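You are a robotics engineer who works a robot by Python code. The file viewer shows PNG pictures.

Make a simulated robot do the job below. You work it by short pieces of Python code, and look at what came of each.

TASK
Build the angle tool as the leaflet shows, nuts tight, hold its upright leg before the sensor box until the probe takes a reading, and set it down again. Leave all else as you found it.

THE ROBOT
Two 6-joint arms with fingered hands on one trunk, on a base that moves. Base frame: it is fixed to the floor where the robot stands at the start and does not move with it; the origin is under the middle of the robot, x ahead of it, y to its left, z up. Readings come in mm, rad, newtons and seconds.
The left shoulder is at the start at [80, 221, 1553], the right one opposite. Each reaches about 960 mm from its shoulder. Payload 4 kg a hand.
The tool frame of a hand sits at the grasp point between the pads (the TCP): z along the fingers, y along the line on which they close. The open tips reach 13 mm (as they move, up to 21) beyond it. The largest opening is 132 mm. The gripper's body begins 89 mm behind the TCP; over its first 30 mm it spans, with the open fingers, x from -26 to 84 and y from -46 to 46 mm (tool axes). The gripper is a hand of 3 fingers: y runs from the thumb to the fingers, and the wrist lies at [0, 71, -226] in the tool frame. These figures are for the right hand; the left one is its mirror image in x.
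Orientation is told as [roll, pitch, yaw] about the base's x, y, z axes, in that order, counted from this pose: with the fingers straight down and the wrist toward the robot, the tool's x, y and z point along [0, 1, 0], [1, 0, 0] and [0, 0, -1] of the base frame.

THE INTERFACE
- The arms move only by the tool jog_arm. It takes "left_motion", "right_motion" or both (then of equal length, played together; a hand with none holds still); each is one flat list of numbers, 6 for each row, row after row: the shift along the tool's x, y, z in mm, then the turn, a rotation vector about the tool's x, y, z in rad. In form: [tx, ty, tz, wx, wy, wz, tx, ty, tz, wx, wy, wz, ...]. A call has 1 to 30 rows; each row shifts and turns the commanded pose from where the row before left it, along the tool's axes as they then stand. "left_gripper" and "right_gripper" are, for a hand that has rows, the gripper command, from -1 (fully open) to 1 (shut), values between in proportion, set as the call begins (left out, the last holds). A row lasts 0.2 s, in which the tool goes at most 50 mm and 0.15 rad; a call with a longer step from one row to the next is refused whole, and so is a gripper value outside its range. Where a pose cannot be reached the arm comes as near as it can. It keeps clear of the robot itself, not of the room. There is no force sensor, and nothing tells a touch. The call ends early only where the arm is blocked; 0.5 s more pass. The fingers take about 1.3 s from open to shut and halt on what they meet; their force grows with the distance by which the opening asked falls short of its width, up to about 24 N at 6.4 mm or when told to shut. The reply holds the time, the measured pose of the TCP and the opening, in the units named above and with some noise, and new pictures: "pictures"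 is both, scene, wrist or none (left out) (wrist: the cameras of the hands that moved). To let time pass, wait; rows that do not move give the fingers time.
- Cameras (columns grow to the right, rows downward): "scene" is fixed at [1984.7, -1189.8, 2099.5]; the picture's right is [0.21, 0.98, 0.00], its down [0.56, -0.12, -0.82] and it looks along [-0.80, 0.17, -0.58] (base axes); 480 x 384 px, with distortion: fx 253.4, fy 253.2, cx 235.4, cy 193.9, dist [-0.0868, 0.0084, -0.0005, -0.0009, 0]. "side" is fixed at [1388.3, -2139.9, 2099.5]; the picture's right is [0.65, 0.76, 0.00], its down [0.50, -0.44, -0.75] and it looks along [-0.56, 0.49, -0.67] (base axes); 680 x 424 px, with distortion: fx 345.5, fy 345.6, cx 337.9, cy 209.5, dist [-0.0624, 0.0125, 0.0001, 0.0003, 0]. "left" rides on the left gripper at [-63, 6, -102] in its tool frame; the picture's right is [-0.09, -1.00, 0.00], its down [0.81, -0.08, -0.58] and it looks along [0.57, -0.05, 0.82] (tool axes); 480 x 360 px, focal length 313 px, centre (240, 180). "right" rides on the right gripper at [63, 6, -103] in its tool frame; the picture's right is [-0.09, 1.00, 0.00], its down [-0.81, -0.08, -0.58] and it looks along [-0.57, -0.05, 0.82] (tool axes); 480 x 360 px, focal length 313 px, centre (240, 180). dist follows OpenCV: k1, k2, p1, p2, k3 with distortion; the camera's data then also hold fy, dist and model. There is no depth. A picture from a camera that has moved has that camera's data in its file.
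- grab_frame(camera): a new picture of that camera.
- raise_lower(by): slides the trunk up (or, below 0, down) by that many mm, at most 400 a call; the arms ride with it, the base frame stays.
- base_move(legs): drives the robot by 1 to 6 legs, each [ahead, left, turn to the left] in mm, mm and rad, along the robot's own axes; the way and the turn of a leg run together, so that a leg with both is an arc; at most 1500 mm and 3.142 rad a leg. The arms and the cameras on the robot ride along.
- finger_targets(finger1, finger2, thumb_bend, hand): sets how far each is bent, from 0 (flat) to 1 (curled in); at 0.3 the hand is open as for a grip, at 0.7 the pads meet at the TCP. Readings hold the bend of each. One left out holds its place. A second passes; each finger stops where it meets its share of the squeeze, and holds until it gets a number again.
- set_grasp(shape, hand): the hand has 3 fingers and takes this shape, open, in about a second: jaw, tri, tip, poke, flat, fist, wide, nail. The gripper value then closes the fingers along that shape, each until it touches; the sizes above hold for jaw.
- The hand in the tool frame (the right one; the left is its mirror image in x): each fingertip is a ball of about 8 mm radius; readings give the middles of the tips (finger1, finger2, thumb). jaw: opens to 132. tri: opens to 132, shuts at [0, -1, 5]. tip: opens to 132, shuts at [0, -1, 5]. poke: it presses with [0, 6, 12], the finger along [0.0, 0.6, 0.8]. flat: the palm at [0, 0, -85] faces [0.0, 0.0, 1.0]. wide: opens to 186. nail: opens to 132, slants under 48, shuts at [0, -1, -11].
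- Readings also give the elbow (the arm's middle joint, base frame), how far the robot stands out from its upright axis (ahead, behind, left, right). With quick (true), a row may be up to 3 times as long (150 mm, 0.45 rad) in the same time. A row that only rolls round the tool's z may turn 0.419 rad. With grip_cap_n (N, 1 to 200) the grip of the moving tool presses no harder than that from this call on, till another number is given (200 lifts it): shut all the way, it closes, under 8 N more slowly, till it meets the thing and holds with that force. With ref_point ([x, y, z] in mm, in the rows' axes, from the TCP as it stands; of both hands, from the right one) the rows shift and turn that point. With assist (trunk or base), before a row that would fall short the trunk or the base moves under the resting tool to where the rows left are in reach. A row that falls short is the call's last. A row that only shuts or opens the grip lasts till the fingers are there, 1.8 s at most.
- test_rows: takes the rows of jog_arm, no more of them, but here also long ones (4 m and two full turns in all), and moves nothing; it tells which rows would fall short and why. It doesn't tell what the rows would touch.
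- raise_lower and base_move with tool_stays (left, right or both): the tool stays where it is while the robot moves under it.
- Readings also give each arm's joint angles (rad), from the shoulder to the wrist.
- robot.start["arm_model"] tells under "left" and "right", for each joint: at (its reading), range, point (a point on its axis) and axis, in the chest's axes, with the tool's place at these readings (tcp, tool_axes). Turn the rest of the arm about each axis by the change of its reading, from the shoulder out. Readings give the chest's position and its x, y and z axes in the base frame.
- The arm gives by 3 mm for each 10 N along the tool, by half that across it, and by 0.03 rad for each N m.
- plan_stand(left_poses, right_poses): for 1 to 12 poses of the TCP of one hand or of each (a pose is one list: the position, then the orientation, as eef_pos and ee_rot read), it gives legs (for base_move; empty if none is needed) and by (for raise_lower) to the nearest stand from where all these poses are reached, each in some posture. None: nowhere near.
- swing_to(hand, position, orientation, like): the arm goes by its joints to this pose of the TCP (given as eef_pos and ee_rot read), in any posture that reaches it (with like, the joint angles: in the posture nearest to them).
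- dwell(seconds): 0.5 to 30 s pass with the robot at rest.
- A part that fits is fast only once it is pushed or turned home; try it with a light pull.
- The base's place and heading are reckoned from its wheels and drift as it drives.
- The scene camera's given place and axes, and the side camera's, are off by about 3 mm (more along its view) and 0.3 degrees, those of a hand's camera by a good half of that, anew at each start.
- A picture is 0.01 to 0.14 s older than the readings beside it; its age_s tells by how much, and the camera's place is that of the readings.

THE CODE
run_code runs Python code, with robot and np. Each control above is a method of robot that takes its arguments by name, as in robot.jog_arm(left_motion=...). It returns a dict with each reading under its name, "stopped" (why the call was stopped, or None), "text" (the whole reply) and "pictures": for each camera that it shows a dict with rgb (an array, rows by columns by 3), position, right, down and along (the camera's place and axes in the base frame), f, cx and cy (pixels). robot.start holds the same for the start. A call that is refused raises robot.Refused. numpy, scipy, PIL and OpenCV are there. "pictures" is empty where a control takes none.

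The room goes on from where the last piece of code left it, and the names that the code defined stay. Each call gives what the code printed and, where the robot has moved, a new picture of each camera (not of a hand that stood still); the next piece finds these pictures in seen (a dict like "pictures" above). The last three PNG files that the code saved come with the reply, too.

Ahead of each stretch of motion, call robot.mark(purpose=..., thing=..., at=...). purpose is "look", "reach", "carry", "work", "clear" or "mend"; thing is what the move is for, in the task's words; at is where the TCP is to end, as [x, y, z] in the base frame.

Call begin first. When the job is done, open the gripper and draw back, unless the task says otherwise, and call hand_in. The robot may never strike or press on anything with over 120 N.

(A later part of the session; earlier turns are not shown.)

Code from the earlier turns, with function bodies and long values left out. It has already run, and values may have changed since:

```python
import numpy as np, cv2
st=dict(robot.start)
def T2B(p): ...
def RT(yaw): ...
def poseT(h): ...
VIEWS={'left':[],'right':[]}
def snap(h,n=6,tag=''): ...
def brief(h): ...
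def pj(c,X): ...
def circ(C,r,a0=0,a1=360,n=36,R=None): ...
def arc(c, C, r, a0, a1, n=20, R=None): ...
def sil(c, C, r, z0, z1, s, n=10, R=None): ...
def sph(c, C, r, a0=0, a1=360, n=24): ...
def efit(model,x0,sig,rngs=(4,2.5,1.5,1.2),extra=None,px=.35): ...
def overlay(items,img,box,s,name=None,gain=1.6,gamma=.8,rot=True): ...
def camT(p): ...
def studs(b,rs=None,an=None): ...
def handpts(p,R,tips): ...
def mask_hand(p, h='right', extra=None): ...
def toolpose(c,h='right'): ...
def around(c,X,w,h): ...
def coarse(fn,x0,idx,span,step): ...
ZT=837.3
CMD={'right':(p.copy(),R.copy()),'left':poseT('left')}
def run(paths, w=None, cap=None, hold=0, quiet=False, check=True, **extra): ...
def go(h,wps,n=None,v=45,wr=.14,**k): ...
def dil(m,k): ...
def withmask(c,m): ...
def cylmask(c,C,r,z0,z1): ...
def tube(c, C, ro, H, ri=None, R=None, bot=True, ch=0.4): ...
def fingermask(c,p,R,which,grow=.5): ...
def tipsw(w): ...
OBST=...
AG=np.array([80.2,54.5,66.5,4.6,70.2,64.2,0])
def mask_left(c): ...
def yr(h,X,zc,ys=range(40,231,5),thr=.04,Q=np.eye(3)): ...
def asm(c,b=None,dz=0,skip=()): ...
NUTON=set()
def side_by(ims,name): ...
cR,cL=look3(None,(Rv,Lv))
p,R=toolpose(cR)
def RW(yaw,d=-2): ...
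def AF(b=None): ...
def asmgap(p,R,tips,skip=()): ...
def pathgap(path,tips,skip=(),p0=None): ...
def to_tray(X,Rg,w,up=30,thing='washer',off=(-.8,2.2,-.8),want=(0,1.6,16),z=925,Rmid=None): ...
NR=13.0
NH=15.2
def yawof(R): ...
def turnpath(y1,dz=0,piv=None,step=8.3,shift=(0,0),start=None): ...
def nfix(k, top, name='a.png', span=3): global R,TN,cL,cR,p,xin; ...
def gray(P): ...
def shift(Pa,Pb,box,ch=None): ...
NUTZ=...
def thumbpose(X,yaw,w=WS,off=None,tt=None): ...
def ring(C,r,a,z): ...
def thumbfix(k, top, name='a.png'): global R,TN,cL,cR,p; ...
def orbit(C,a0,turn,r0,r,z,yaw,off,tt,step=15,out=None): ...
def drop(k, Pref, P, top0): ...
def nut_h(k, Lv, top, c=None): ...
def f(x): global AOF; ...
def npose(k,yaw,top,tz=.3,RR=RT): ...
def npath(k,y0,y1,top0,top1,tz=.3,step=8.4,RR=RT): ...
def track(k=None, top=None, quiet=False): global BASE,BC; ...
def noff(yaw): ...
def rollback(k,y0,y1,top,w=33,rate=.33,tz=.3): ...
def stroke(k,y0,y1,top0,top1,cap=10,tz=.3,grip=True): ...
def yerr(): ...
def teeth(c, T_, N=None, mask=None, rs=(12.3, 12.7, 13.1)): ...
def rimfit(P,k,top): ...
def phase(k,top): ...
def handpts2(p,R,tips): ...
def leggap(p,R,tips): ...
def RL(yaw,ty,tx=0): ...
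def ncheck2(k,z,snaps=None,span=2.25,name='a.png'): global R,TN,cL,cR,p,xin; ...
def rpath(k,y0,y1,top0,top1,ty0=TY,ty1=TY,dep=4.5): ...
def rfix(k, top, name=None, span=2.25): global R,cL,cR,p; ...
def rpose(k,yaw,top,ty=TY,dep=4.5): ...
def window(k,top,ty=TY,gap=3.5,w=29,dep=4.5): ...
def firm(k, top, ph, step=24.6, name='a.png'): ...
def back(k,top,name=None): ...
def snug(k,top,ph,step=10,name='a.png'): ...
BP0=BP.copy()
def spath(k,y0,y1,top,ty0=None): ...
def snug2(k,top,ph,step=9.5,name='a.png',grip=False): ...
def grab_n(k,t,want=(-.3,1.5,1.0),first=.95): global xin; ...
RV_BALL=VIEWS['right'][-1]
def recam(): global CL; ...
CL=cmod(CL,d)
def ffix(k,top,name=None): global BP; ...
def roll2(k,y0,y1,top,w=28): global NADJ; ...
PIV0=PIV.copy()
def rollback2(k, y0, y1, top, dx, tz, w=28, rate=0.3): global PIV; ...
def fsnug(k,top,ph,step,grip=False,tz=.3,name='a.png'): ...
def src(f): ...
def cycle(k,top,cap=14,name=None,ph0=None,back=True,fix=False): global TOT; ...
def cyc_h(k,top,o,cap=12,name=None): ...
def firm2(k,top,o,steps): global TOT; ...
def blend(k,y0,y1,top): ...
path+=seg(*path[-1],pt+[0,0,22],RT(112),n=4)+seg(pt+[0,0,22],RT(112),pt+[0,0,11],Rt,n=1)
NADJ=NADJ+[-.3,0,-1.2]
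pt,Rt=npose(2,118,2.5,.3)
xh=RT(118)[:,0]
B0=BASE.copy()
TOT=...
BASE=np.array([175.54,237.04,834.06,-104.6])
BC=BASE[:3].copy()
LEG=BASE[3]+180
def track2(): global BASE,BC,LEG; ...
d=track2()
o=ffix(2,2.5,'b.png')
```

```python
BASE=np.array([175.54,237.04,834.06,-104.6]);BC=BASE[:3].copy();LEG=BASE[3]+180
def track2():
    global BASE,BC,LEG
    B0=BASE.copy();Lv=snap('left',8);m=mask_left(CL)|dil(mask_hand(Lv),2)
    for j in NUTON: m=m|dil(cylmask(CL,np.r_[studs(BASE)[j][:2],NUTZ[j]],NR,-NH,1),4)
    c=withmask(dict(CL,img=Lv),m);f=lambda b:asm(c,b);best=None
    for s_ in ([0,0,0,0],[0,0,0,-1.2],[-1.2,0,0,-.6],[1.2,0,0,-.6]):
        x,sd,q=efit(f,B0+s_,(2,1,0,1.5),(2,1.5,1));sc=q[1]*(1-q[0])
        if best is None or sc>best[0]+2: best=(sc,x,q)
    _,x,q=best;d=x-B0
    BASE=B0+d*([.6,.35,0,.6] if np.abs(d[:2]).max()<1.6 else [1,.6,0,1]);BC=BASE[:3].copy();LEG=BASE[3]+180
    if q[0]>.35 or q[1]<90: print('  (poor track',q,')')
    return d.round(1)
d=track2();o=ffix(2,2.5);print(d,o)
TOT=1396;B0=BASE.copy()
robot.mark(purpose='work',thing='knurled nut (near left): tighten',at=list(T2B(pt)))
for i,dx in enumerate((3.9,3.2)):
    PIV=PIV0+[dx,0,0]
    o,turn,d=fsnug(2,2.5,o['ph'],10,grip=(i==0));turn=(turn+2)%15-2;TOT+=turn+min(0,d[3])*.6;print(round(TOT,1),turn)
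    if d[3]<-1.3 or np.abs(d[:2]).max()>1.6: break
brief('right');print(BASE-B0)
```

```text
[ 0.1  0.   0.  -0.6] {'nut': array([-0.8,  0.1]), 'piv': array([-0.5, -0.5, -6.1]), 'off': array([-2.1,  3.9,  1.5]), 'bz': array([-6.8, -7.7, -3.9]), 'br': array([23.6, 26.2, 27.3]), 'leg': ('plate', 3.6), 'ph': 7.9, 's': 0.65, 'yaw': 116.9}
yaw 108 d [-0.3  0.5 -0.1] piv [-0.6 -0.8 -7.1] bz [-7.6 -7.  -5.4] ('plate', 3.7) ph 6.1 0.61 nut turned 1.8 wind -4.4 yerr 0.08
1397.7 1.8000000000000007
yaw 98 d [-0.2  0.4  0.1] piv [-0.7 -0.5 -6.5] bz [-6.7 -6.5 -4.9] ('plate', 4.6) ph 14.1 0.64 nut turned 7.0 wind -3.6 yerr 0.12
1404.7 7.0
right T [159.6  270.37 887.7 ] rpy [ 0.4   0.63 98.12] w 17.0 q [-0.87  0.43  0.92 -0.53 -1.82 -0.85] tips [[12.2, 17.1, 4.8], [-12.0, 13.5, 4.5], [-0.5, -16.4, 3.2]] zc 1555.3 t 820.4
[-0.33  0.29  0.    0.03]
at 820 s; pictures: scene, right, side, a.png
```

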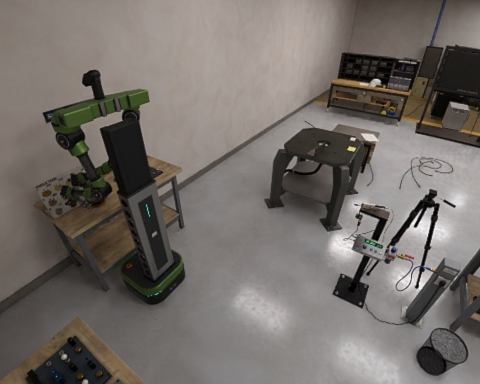

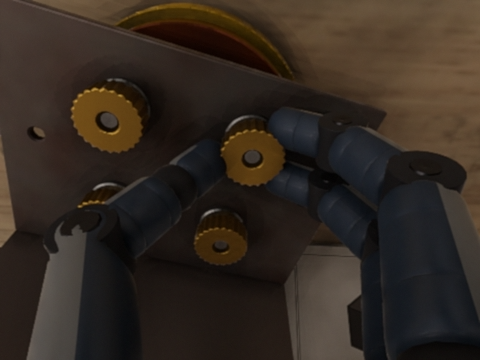

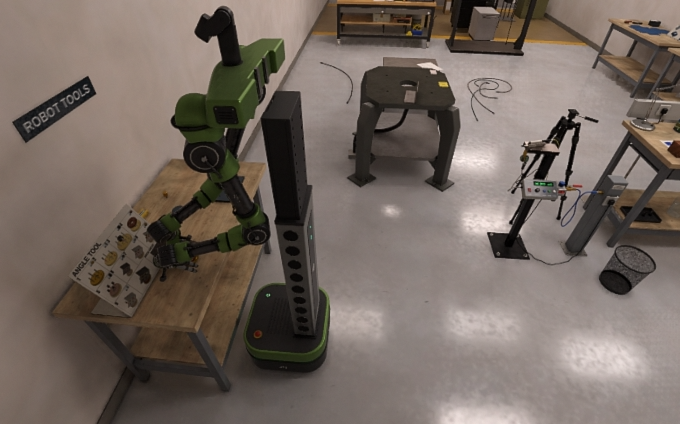

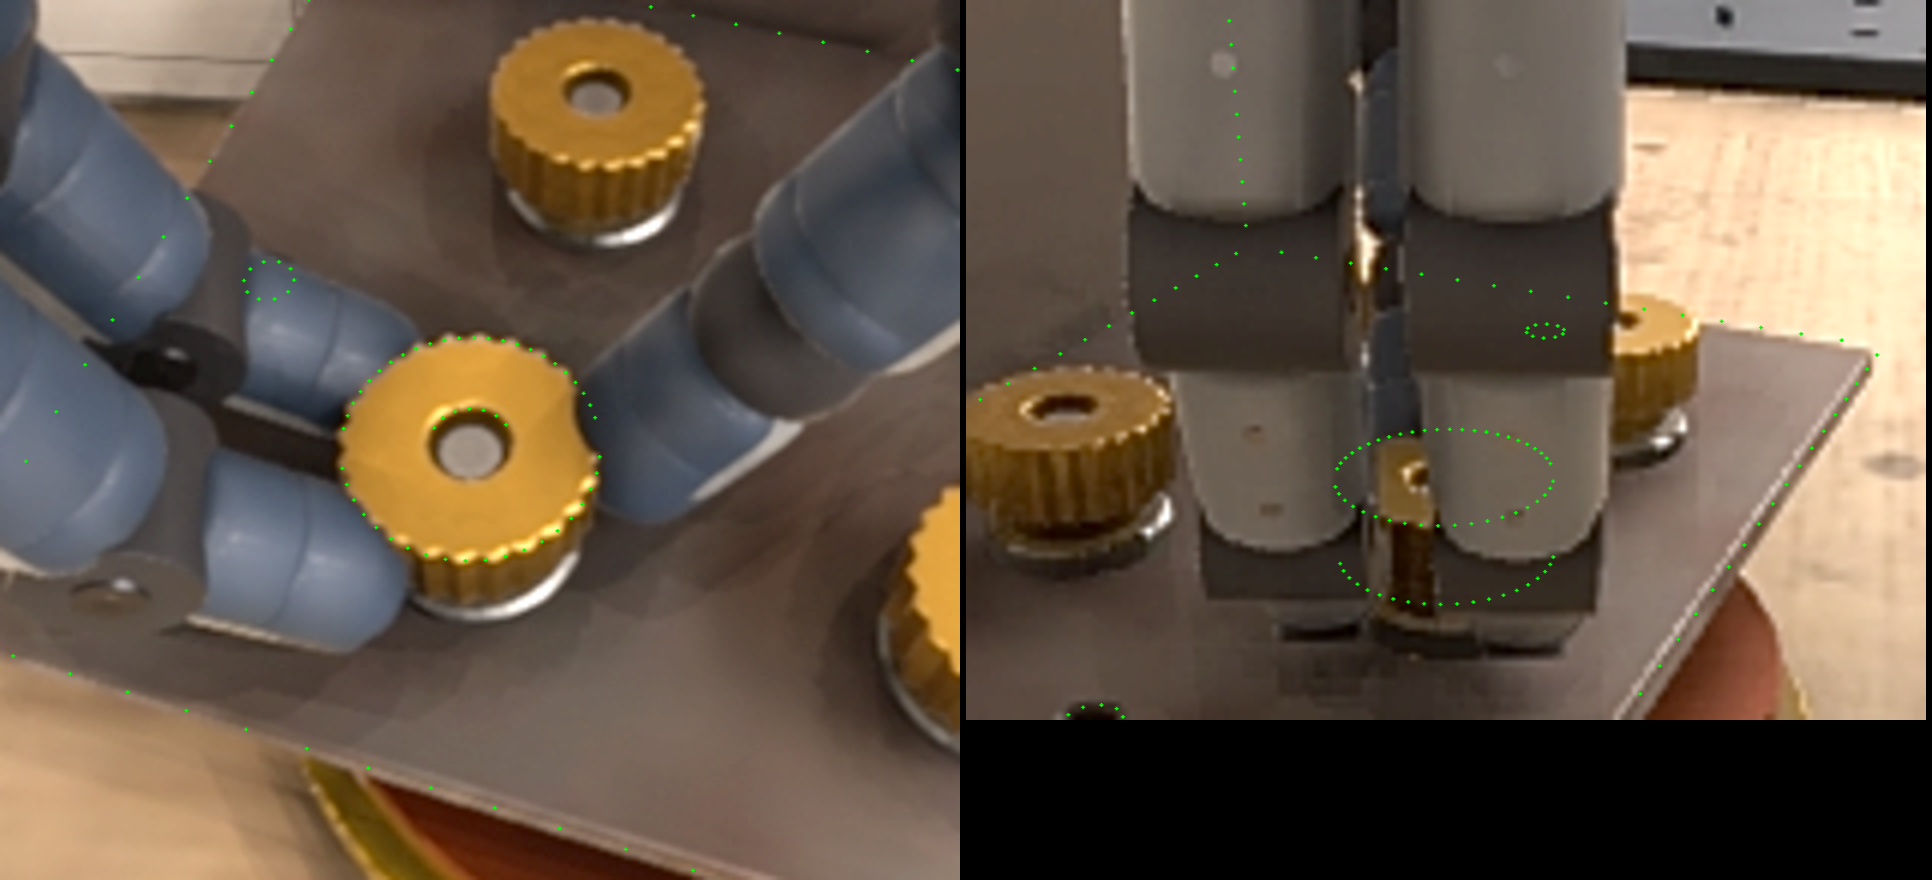

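```python
for i,dx in enumerate((3.1,3.0,3.0)):
    PIV=PIV0+[dx,0,0]
    o,turn,d=fsnug(2,2.5,o['ph'],10);turn=(turn+2)%15-2;TOT+=turn+min(0,d[3])*.6;print(round(TOT,1),turn)
    if d[3]<-1.3 or np.abs(d[:2]).max()>1.6 or turn<3: break
brief('right');print(BASE-B0)
```

```text
yaw 88 d [ 0.2  0.4 -0.5] piv [-2.  -0.2 -6.4] bz [-6.8 -6.8 -4.6] ('plate', 4.5) ph 13.0 0.68 nut turned 1.1 wind -1.8 yerr 0.43
1405.5 1.0999999999999996
right T [158.68 270.57 887.8 ] rpy [-0.11  0.52 88.43] w 17.0 q [-0.85  0.45  0.87 -0.45 -1.88 -0.7 ] tips [[11.5, 16.0, 5.0], [-11.8, 14.2, 4.9], [-0.5, -16.4, 3.2]] zc 1554.5 t 821.2
[-0.23  0.43  0.   -0.25]
at 821 s; pictures: scene, right, side, a.png
```

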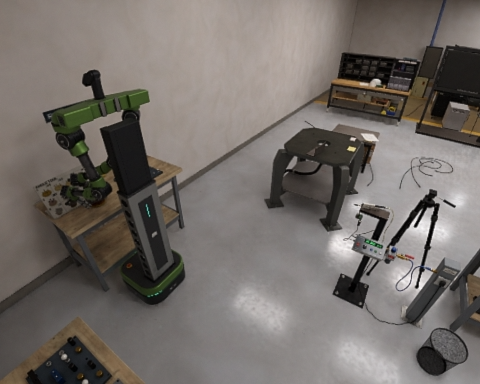

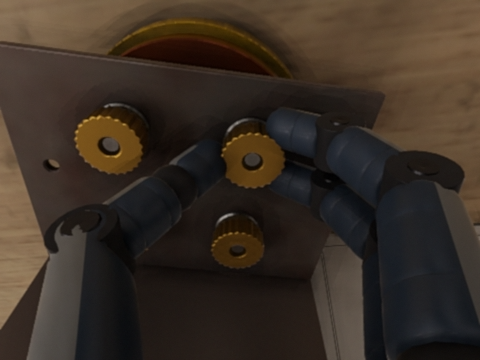

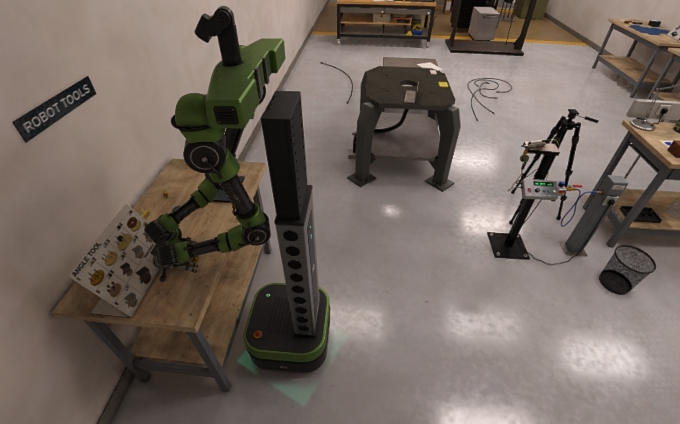

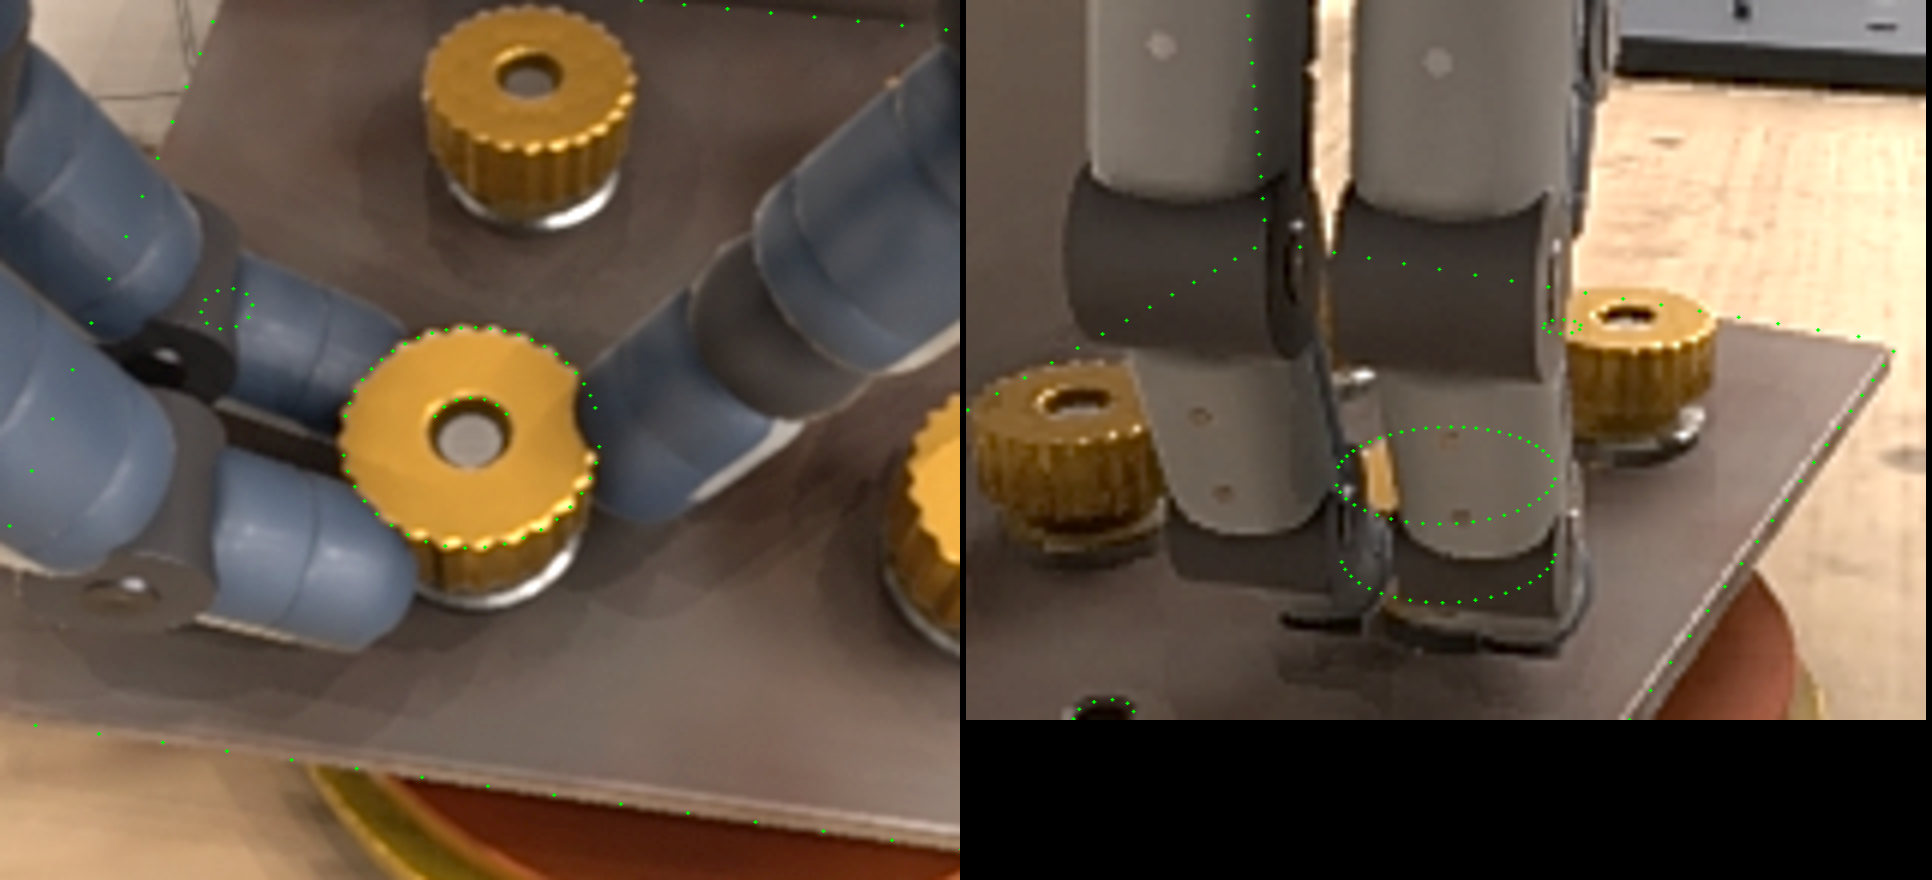

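```python
PIV=PIV0.copy();BP=BP0.copy();NUTZ={k:890.45 for k in range(4)}
print(type(VIEWS),len(VIEWS));
try: print(list(VIEWS.keys())[-40:])
except Exception as e: print(e)
print(RV_BALL.keys())
cB=RV_BALL.get('cam') or camT(RV_BALL)
print(toolpose(cB))
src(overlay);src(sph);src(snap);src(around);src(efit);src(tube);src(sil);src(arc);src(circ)
it=[(cB,sph(cB,np.array([101.3,-336,862.]),9.5)),(cB,sph(cB,np.array([101,-392,862.]),9.5))]
overlay(it,cB['img'],(0,0,480,360),4,'a.png',gain=2)
```

```text
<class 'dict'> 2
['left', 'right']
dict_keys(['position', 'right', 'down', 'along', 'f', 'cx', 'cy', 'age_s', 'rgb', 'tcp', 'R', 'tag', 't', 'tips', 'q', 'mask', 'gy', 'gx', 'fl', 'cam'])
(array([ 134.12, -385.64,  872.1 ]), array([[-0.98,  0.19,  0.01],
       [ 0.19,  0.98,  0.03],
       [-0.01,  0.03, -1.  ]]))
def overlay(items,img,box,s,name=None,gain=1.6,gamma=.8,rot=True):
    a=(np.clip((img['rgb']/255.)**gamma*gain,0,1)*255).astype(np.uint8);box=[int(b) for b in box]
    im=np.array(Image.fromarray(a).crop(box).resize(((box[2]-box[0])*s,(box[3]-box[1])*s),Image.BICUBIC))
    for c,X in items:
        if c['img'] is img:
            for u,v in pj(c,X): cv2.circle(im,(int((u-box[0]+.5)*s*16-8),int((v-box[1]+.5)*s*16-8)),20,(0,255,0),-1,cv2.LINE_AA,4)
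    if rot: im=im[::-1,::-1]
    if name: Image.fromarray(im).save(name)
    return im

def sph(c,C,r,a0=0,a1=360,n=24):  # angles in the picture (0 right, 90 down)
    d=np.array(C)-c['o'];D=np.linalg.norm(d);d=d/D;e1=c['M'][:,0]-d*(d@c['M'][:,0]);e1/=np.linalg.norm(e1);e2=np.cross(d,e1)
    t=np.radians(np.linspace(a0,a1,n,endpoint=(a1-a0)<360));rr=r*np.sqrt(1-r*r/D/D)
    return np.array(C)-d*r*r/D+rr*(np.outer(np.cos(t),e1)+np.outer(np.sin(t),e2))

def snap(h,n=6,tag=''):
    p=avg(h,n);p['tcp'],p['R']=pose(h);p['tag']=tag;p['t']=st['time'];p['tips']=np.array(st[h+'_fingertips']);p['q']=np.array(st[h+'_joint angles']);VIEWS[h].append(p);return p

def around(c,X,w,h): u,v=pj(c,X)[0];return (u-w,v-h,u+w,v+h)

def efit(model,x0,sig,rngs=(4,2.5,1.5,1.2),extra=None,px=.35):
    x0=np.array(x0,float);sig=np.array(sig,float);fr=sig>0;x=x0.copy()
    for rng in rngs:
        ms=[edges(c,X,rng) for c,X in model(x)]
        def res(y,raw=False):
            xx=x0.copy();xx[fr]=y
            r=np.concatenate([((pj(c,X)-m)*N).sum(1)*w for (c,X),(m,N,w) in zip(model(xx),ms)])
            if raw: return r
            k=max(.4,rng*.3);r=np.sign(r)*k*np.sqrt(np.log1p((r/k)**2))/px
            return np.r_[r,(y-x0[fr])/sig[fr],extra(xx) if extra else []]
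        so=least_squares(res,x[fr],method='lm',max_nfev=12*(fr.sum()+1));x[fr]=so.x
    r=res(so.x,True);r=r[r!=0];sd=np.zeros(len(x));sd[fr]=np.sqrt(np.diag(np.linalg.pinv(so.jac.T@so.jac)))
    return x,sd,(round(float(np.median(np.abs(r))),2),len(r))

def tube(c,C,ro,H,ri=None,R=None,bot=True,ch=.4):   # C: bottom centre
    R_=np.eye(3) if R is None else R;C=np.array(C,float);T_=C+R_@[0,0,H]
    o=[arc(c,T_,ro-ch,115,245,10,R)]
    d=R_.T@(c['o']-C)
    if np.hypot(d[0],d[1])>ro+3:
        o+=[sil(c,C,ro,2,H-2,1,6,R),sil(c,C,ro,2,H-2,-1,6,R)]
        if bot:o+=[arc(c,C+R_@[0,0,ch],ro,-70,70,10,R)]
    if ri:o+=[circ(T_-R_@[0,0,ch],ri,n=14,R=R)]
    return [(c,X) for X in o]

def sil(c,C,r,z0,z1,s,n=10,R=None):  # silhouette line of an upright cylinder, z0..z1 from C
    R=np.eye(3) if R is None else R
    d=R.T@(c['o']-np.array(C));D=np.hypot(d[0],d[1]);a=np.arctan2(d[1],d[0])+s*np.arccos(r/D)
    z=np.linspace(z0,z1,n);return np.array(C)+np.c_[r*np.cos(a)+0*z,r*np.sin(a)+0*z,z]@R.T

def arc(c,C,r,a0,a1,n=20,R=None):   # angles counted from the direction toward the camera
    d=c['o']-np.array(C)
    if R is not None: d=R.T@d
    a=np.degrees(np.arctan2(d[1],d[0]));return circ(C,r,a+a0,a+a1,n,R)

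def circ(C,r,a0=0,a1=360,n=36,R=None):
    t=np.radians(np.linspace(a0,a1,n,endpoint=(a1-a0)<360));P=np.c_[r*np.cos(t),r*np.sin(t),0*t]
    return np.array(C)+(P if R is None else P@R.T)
at 821 s; pictures: a.png
```

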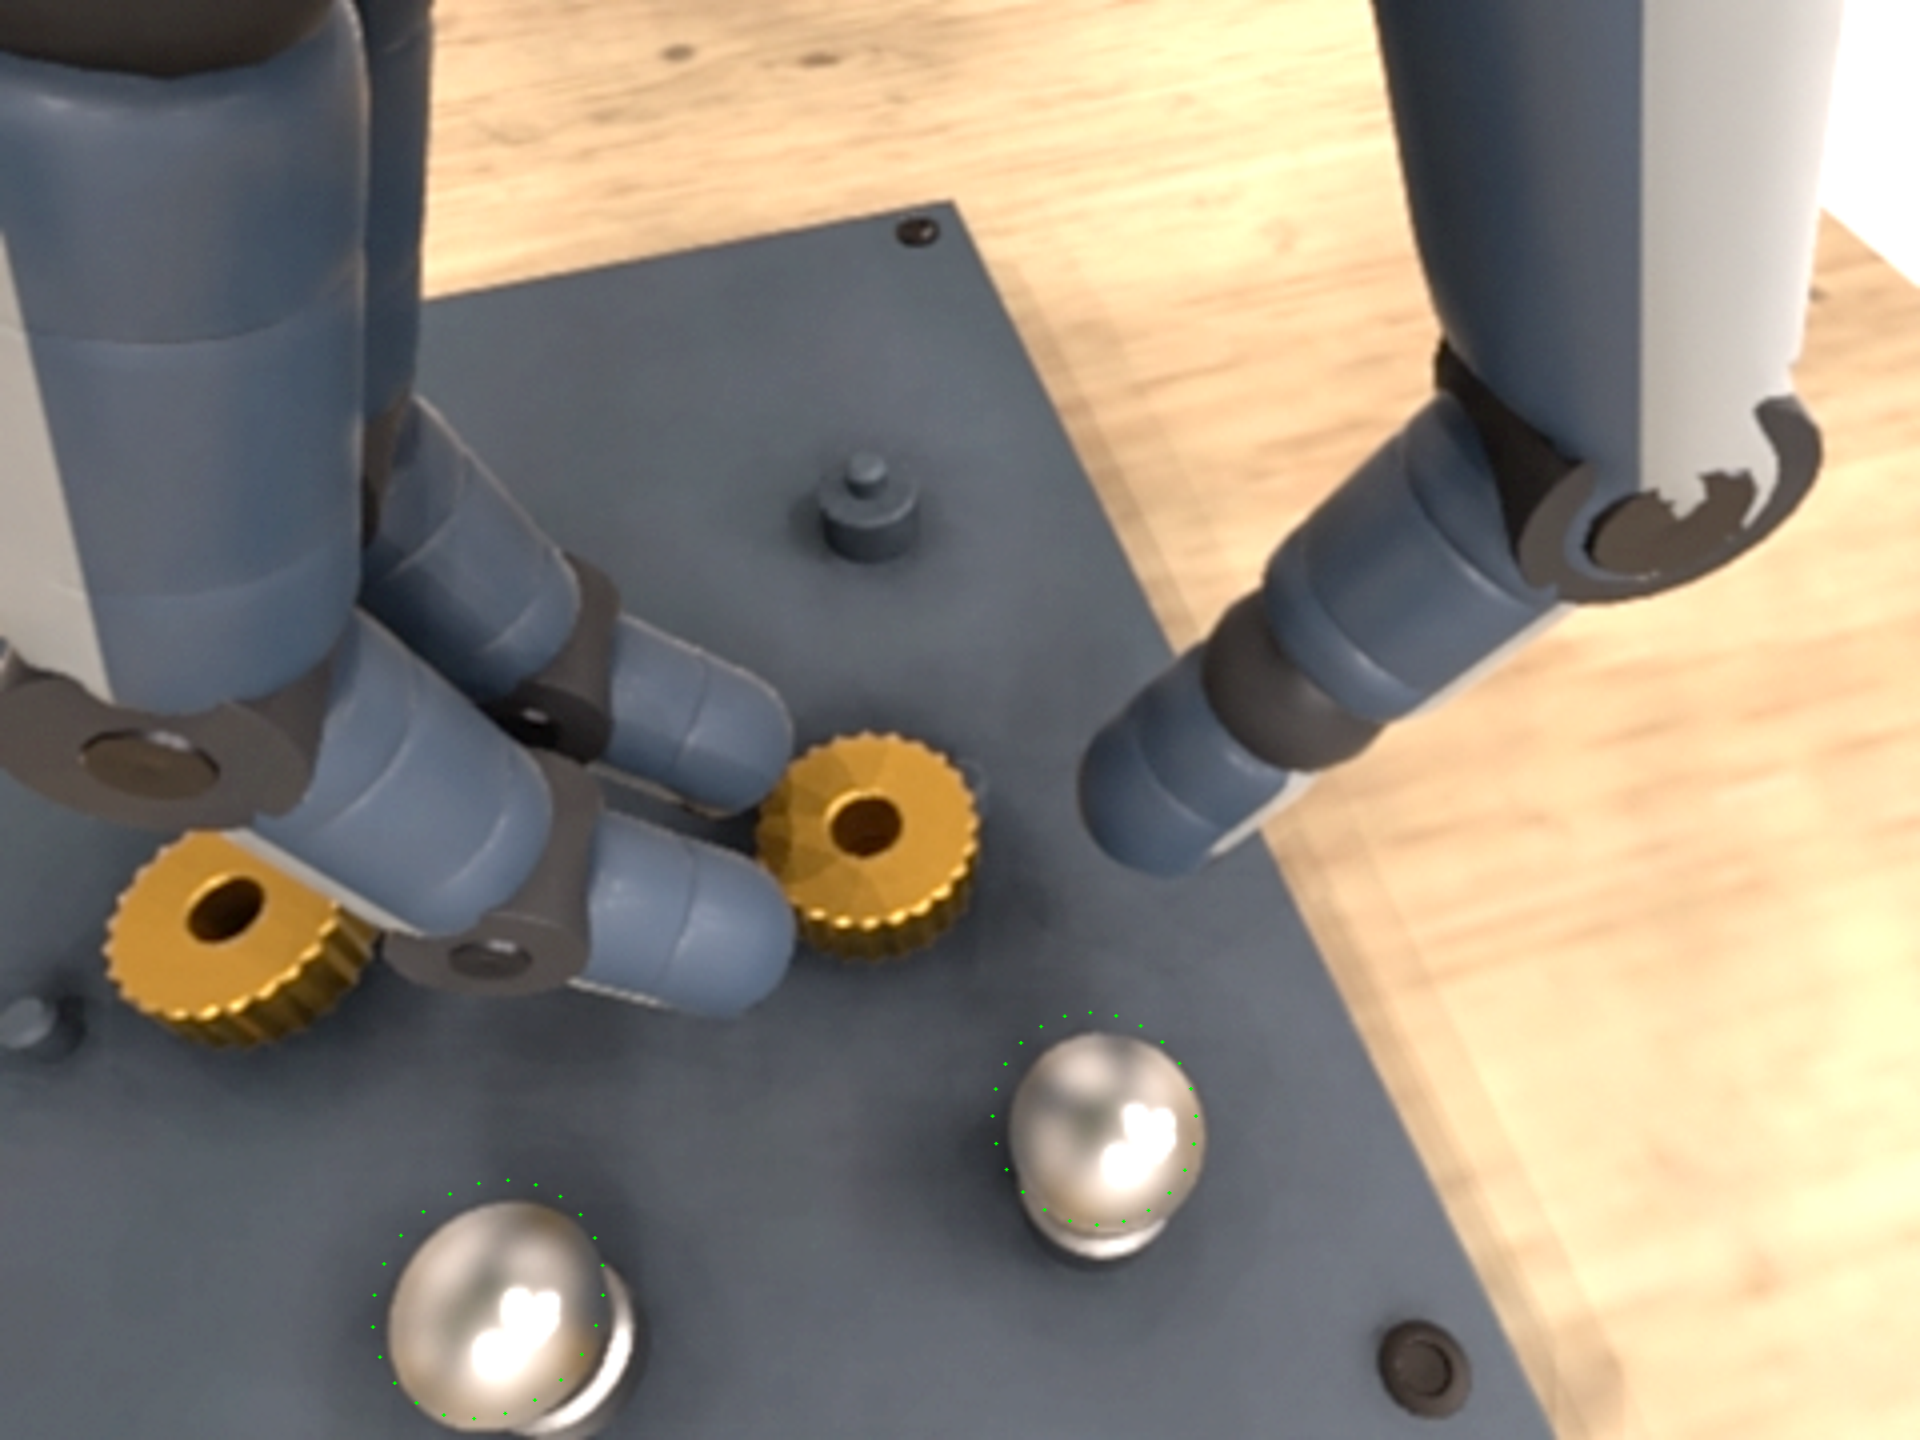

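```python
B1=np.array([100.,-336.5,860.]);B2=np.array([100.,-392.5,860.])
L=[]
for h in('right','left'):
    for i,V in enumerate(VIEWS[h]):
        try: c=V.get('cam') or camT(V)
        except Exception as e: continue
        for nm,B_ in(('1',B1),('2',B2)):
            d=B_-c['o'];D=np.linalg.norm(d)
            if d@c['M'][:,2]<40 or D>480: continue
            u,v=pj(c,B_[None])[0]
            if 15<u<465 and 15<v<345: L.append((h,i,nm,round(D),round(float(np.degrees(np.arcsin(-d[2]/D)))),round(float(np.degrees(np.arctan2(-d[1],-d[0])))),round(u),round(v),'cam' in V,round(V['t'])))
print(len(L))
seen_=set()
for l in sorted(L,key=lambda l:l[4]):
    key=(l[0],l[2],l[3]//25,l[4]//5,l[5]//20)
    if key in seen_: continue
    seen_.add(key);print(l)
```

```text
16
('right', 21, '1', 107, 68, -171, 147, 66, True, 61)
('right', 234, '1', 130, 68, -132, 353, 31, True, 550)
('right', 29, '1', 106, 69, 180, 138, 48, False, 81)
('right', 27, '1', 107, 70, -173, 153, 60, True, 79)
('right', 236, '2', 109, 72, 132, 175, 68, True, 551)
('right', 234, '2', 126, 73, 148, 204, 77, True, 550)
('right', 23, '1', 103, 75, -152, 156, 59, True, 65)
('right', 238, '2', 134, 75, 125, 176, 43, False, 554)
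at 821 s; pictures: none, as the robot has not moved
```

```python
Vs=[V for V in VIEWS['right'] if 661<V['t']<664]
V=Vs[-1];ims=[overlay([],V,(270,195,380,330),7,gain=2.0)]
V2=VIEWS['right'][-6];print(V2['t'])
ims.append(overlay([],V,(120,290,300,360),6,gain=2.0))
side_by(ims,'a.png')
ims=[]
for i in (21,29,234,236,238):
    V=VIEWS['right'][i];c=V.get('cam') or camT(V)
    B_=B1 if i<100 else B2
    u,v=pj(c,B_[None])[0];ims.append(overlay([],V,(u-48,max(v-48,0),u+48,max(v-48,0)+96),4,gain=1.6))
side_by(ims,'b.png')
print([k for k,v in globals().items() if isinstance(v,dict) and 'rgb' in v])
```

```text
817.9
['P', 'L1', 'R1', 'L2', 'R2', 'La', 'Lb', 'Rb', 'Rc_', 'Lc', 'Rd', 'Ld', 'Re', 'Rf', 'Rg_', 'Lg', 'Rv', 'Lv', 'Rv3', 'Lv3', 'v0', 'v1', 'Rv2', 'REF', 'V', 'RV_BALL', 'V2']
at 821 s; pictures: a.png, b.png
```

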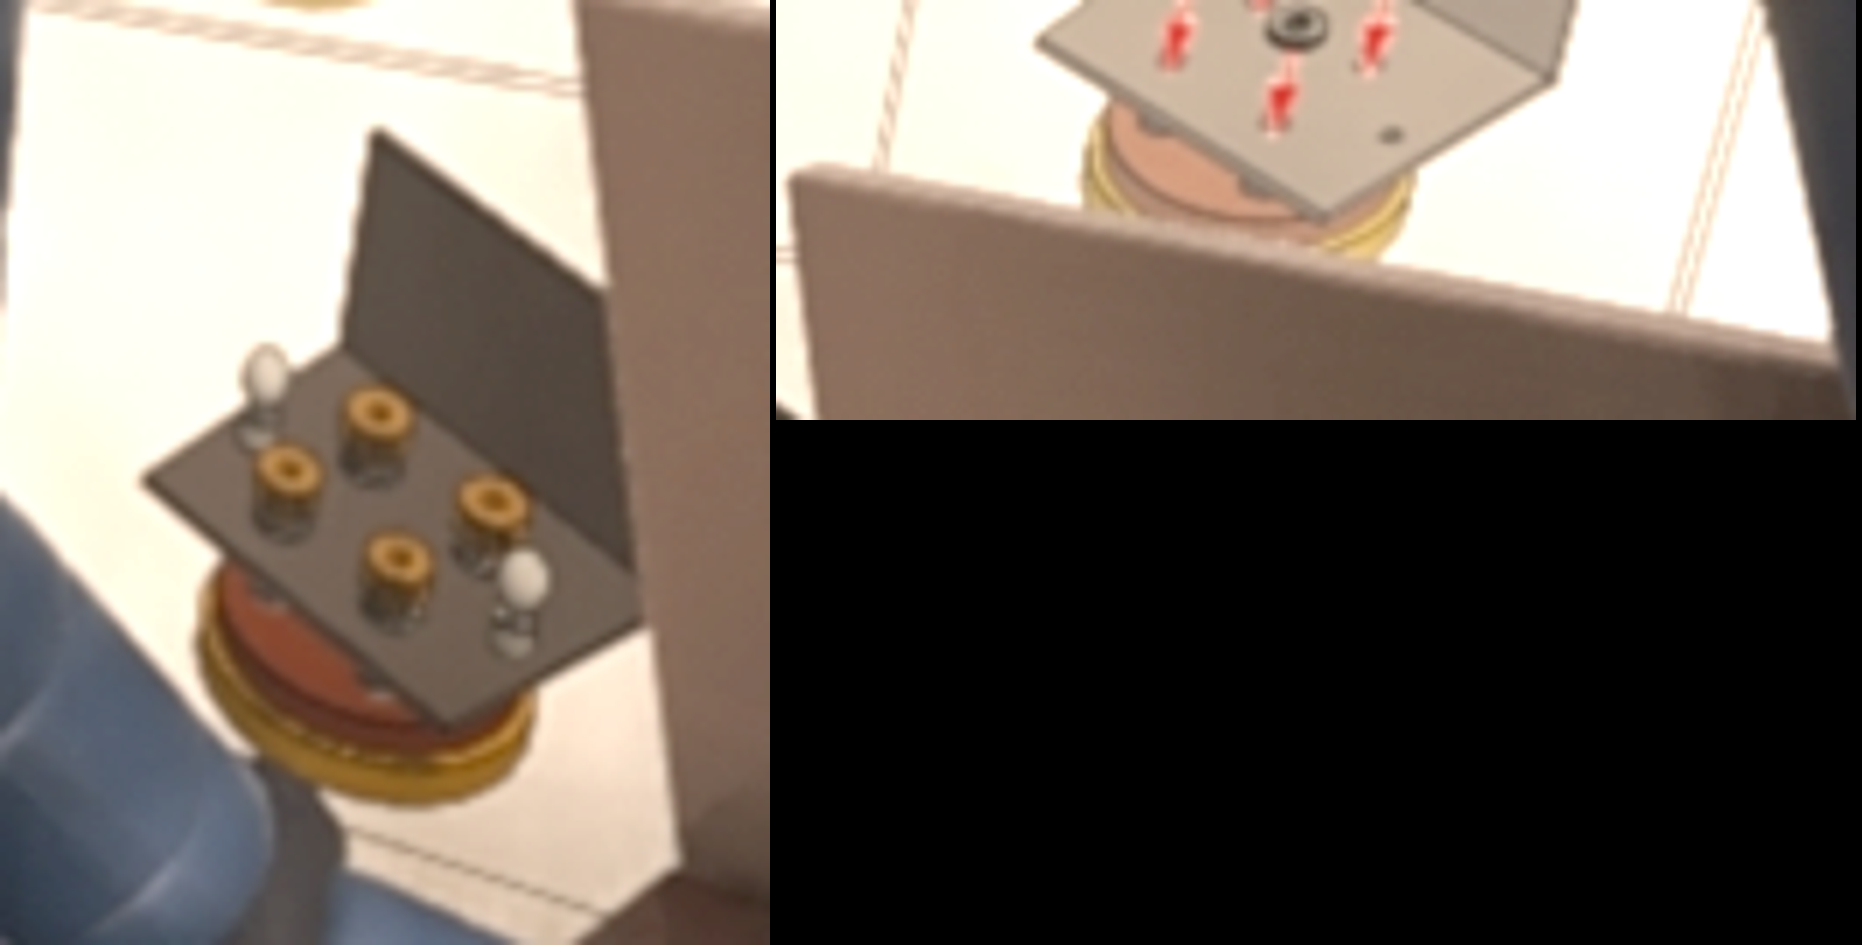

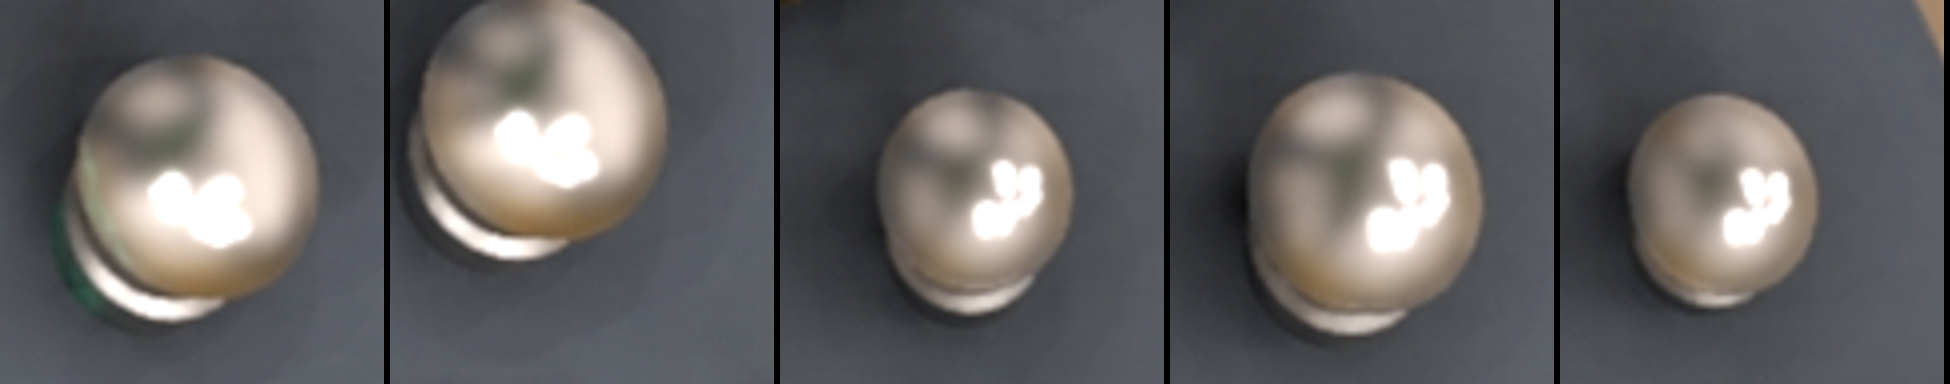

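```python
vs=[(VIEWS['right'][l[1]]['cam'],l[2]) for l in L if l[8] and l[0]=='right']
print([(l[1],l[2]) for l in L if l[8]])
def ballm(x,vs=vs):
    o=[]
    for c,nm in vs:
        C=np.r_[x[0:2] if nm=='1' else x[2:4],x[4]];X=sph(c,C,x[5],n=32)
        # leave out the side where the collar shows
        d=pj(c,X)-pj(c,C[None]);e=pj(c,(C-[0,0,10])[None])[0]-pj(c,C[None])[0];k=(d@e)/np.linalg.norm(d,axis=1)/np.linalg.norm(e)<.35
        uv=pj(c,X);k&=(uv[:,1]>4)
        i0=np.argmax(~k);X=np.roll(X,-i0,0)[np.roll(k,-i0)];o.append((c,X))
    return o
import functools
def fixed_model(x0):
    sel=[]
    for c,nm in vs:
        C=np.r_[x0[0:2] if nm=='1' else x0[2:4],x0[4]];e=pj(c,(C-[0,0,10])[None])[0]-pj(c,C[None])[0];a=np.degrees(np.arctan2(e[1],e[0]));sel.append((c,nm,a))
    return lambda x:[(c,sph(c,np.r_[x[0:2] if nm=='1' else x[2:4],x[4]],x[5],a+70,a+290,20)) for c,nm,a in sel]
x0=np.array([100.,-336.5,100,-392.5,860,9.]);f=fixed_model(x0)
x0=coarse(f,x0,(0,1),(3,3),(.75,.75));x0=coarse(f,x0,(2,3),(3,3),(.75,.75))
xb,sd,q=efit(f,x0,[3,3,3,3,5,1],(5,3,2,1.2));print(xb,sd,q)
ims=[]
for c,nm in [vs[0],vs[2],vs[-3],vs[-2],vs[-1]]:
    C=np.r_[xb[0:2] if nm=='1' else xb[2:4],xb[4]];u,v=pj(c,C[None])[0]
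    it=[(c,sph(c,C,xb[5],n=30)),(c,arc(c,np.r_[C[:2],ZT],8,-80,80,12)),(c,arc(c,np.r_[C[:2],ZT+8],8,-80,80,12))]
    ims.append(overlay(it,c['img'],(u-48,max(v-48,0),u+48,max(v-48,0)+96),4,gain=2.2))
side_by(ims,'b.png')
```

```text
[(21, '1'), (22, '1'), (23, '1'), (24, '1'), (25, '1'), (26, '1'), (27, '1'), (28, '1'), (234, '1'), (234, '2'), (235, '2'), (236, '2')]
[ 101.22 -335.79   99.91 -393.09  859.62    9.01] [0.06 0.02 0.05 0.05 0.18 0.02] (0.22, 228)
at 821 s; pictures: b.png
```

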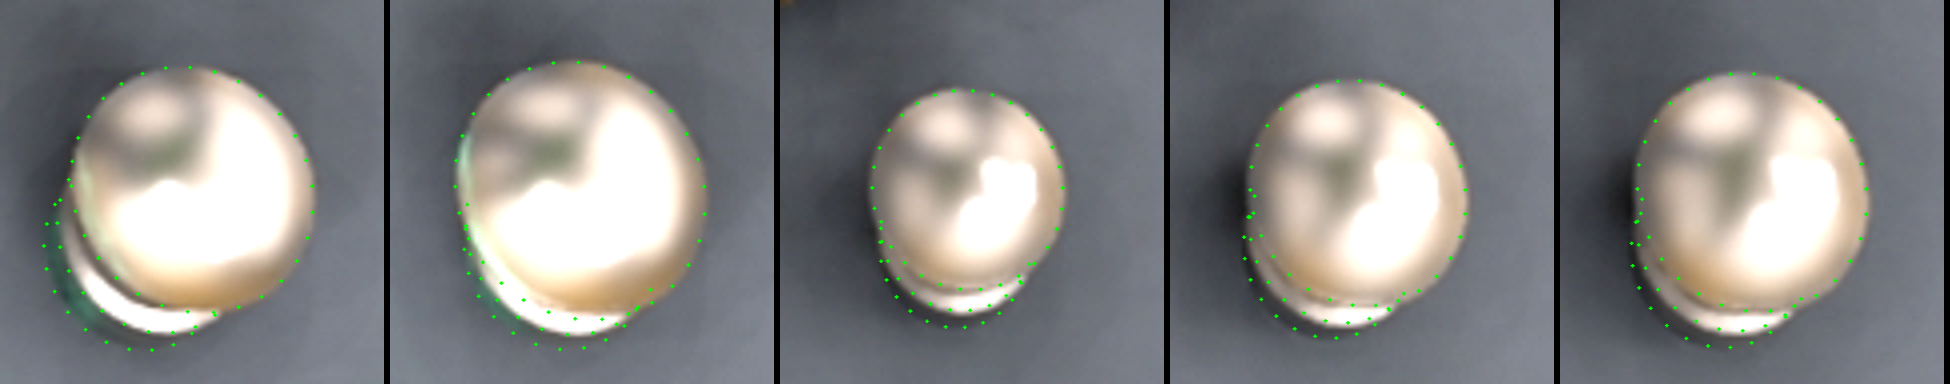

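```python
BALL={'ball1':np.array([101.2,-335.8,859.6]),'ball2':np.array([100.2,-392.6,859.6])};BR=9.0;BH=22.3
def hole(s,b=None):
    C,Rr=AF(b);return C+Rr@np.array([AG[6],s*AG[5],0])
print(AF(),hole(1),hole(-1))
print('      ',''.join(str(y//10%10) if y%10==0 else ' ' for y in range(40,231,5)))
for zc in (1555,1585):
    for nm,X in (('b1',BALL['ball1']),('b2',BALL['ball2']),('hR',hole(-1)+[0,0,BH]),('hL',hole(1)+[0,0,BH])):
        for dz in (4,30): print(zc,nm,dz,yr('right',X+[0,0,dz],zc))
pl,Rl=poseT('left');Pl,rl=handpts(pl,Rl,np.array(st['left_fingertips']))
print('left tips',(pl+np.array(st['left_fingertips'])@Rl.T).round())
for s_ in (-1,1):
    for y in (60,75,90,105,120,135):
        Rg=RW(y);a=hole(s_)+[0,0,BH]-Rg@[0,1.5,4.3];P_,r_=handpts(a,Rg,tipsw(24));D=np.linalg.norm(P_[:,None]-Pl[None],axis=2)-r_[:,None]-rl[None]
        print(s_,y,asmgap(a,Rg,tipsw(24)),'left hand',round(float(D.min()),1))
```

```text
(array([174.95, 237.32, 871.26]), array([[ 0.97,  0.25,  0.  ],
       [-0.25,  0.97,  0.  ],
       [ 0.  ,  0.  ,  1.  ]])) [191.07 299.46 871.26] [158.82 175.18 871.26]
       4 5 6 7 8 9 0 1 2 3 4 5 6 7 8 9 0 1 2 3
1555 b1 4 ##################.....................
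1555 b1 30 ##################.....................
1555 b2 4 #################......................
1555 b2 30 #################......................
1555 hR 4 .........#########################.....
1555 hR 30 ...........#######################.....
1555 hL 4 .......#############################...
1555 hL 30 ####################################...
1585 b1 4 ##################.....................
1585 b1 30 ##################.....................
1585 b2 4 #################......................
1585 b2 30 #################......................
1585 hR 4 .....#############################.....
1585 hR 30 ........##########################.....
1585 hL 4 .............#######################...
1585 hL 30 ........############################...
left tips [[ 45. 377. 913.]
 [ 44. 356. 924.]
 [194. 367. 920.]]
-1 60 {'leg': 33.0, 'plate': 14.2, 's0': 1.7, 's1': 45.2, 's2': 43.6, 's3': 4.2} left hand 133.9
-1 75 {'leg': 43.7, 'plate': 14.2, 's0': 1.4, 's1': 42.6, 's2': 42.7, 's3': 1.8} left hand 134.8
-1 90 {'leg': 51.6, 'plate': 14.2, 's0': 3.8, 's1': 43.4, 's2': 45.4, 's3': 2.0} left hand 134.0
-1 105 {'leg': 39.7, 'plate': 14.2, 's0': 7.8, 's1': 47.6, 's2': 42.8, 's3': 4.6} left hand 134.6
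-1 120 {'leg': 26.0, 'plate': 14.1, 's0': 13.0, 's1': 54.1, 's2': 43.4, 's3': 3.8} left hand 138.9
-1 135 {'leg': 13.1, 'plate': 14.1, 's0': 18.7, 's1': 60.2, 's2': 47.3, 's3': 1.7} left hand 146.4
1 60 {'leg': 38.3, 'plate': 14.1, 's0': 50.4, 's1': 15.0, 's2': 2.7, 's3': 42.2} left hand 12.3
1 75 {'leg': 46.4, 'plate': 14.1, 's0': 44.9, 's1': 9.2, 's2': 7.4, 's3': 44.2} left hand 11.0
1 90 {'leg': 42.7, 'plate': 14.1, 's0': 42.7, 's1': 4.4, 's2': 13.1, 's3': 49.5} left hand 13.8
1 105 {'leg': 30.0, 'plate': 14.1, 's0': 44.3, 's1': 1.6, 's2': 18.9, 's3': 56.9} left hand 10.7
1 120 {'leg': 19.0, 'plate': 14.1, 's0': 49.4, 's1': 1.8, 's2': 19.8, 's3': 64.4} left hand 13.8
1 135 {'leg': 10.5, 'plate': 14.1, 's0': 56.6, 's1': 4.7, 's2': 14.1, 's3': 69.8} left hand 21.4
at 821 s; pictures: none, as the robot has not moved
```

```python
OBST['ball1']=([101.2,-335.8],9,868.6);OBST['ball2']=([100.2,-392.6],9,868.6)
robot.mark(purpose='clear',thing='knurled nut (near left)',at=list(T2B(CMD['right'][0]+[0,0,28])))
p0,R0_=CMD['right'];pa,Ra=npose(2,90,2.5,.3)
path=[CMD['right'],(pa+[0,0,4],Ra),(pa+[0,0,17],RT(96))]
print(pathgap(path,tipsw(30),skip=(2,)))
run({'right':path},w=30,cap=200,quiet=True)
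to_tray(BALL['ball1'],RW(107),26,up=12,thing='ball pin (first)',off=(5,3,-2.7),want=(0,1.6,28))
def findball(C0,name='a.png',zsig=.6,mask=True):
    global cR,p,R
    Rv=snap('right',8);c=camT(Rv);Rv['cam']=c;p,R=toolpose(c);cR=c
    cm=withmask(c,fingermask(c,p,R,[0,1,2],.8)) if mask else c
    e=pj(c,(C0-[0,0,10])[None])[0]-pj(c,C0[None])[0];a=np.degrees(np.arctan2(e[1],e[0]))
    f=lambda x:[(cm,sph(c,x,BR,a+40,a+320,40))]
    x0=coarse(f,C0,(0,1),(6,6),(.75,.75));x,sd,q=efit(f,x0,[2,2,zsig],(2.5,1.5,1));x2,_,q2=efit(f,x,[3,3,5],(1.5,1))
    t=R.T@(x-p);print('ball',x,q,'in tool',t,'| free depth',R.T@(x2-p),q2,'cmd-tool',CMD['right'][0]-p)
    if name: overlay(f(x)+[(c,arc(c,x-[0,0,BH],8,-80,80,14)),(c,arc(c,x-[0,0,BH-8],8,-80,80,14))],c['img'],around(c,x,80,70),6,name,gain=1.7)
    return t
t=findball(BALL['ball1']+[1.5,0,.5])
```

```text
(5.4, 'plate', array([157., 273., 891.]))
up (9.5, 's2', array([154., 273., 911.]))
way (15.6, 's2', array([153., 262., 920.]))
right T [ 104.65 -335.26  891.2 ] rpy [  0.06  -1.49 106.65] w 25.6 q [ 0.69 -0.07  1.58 -0.43 -0.97 -2.41] tips [[11.6, 20.6, 5.7], [-11.6, 21.2, 5.6], [-0.1, -22.5, 4.0]] zc 1555.6 t 827.8
ball [ 103.4  -334.43  859.93] (0.09, 39) in tool [ 2.08  0.74 31.74] | free depth [ 2.    0.74 31.9 ] (0.08, 39) cmd-tool [ 1.13  0.12 -6.81]
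at 828 s; pictures: scene, right, side, a.png
```

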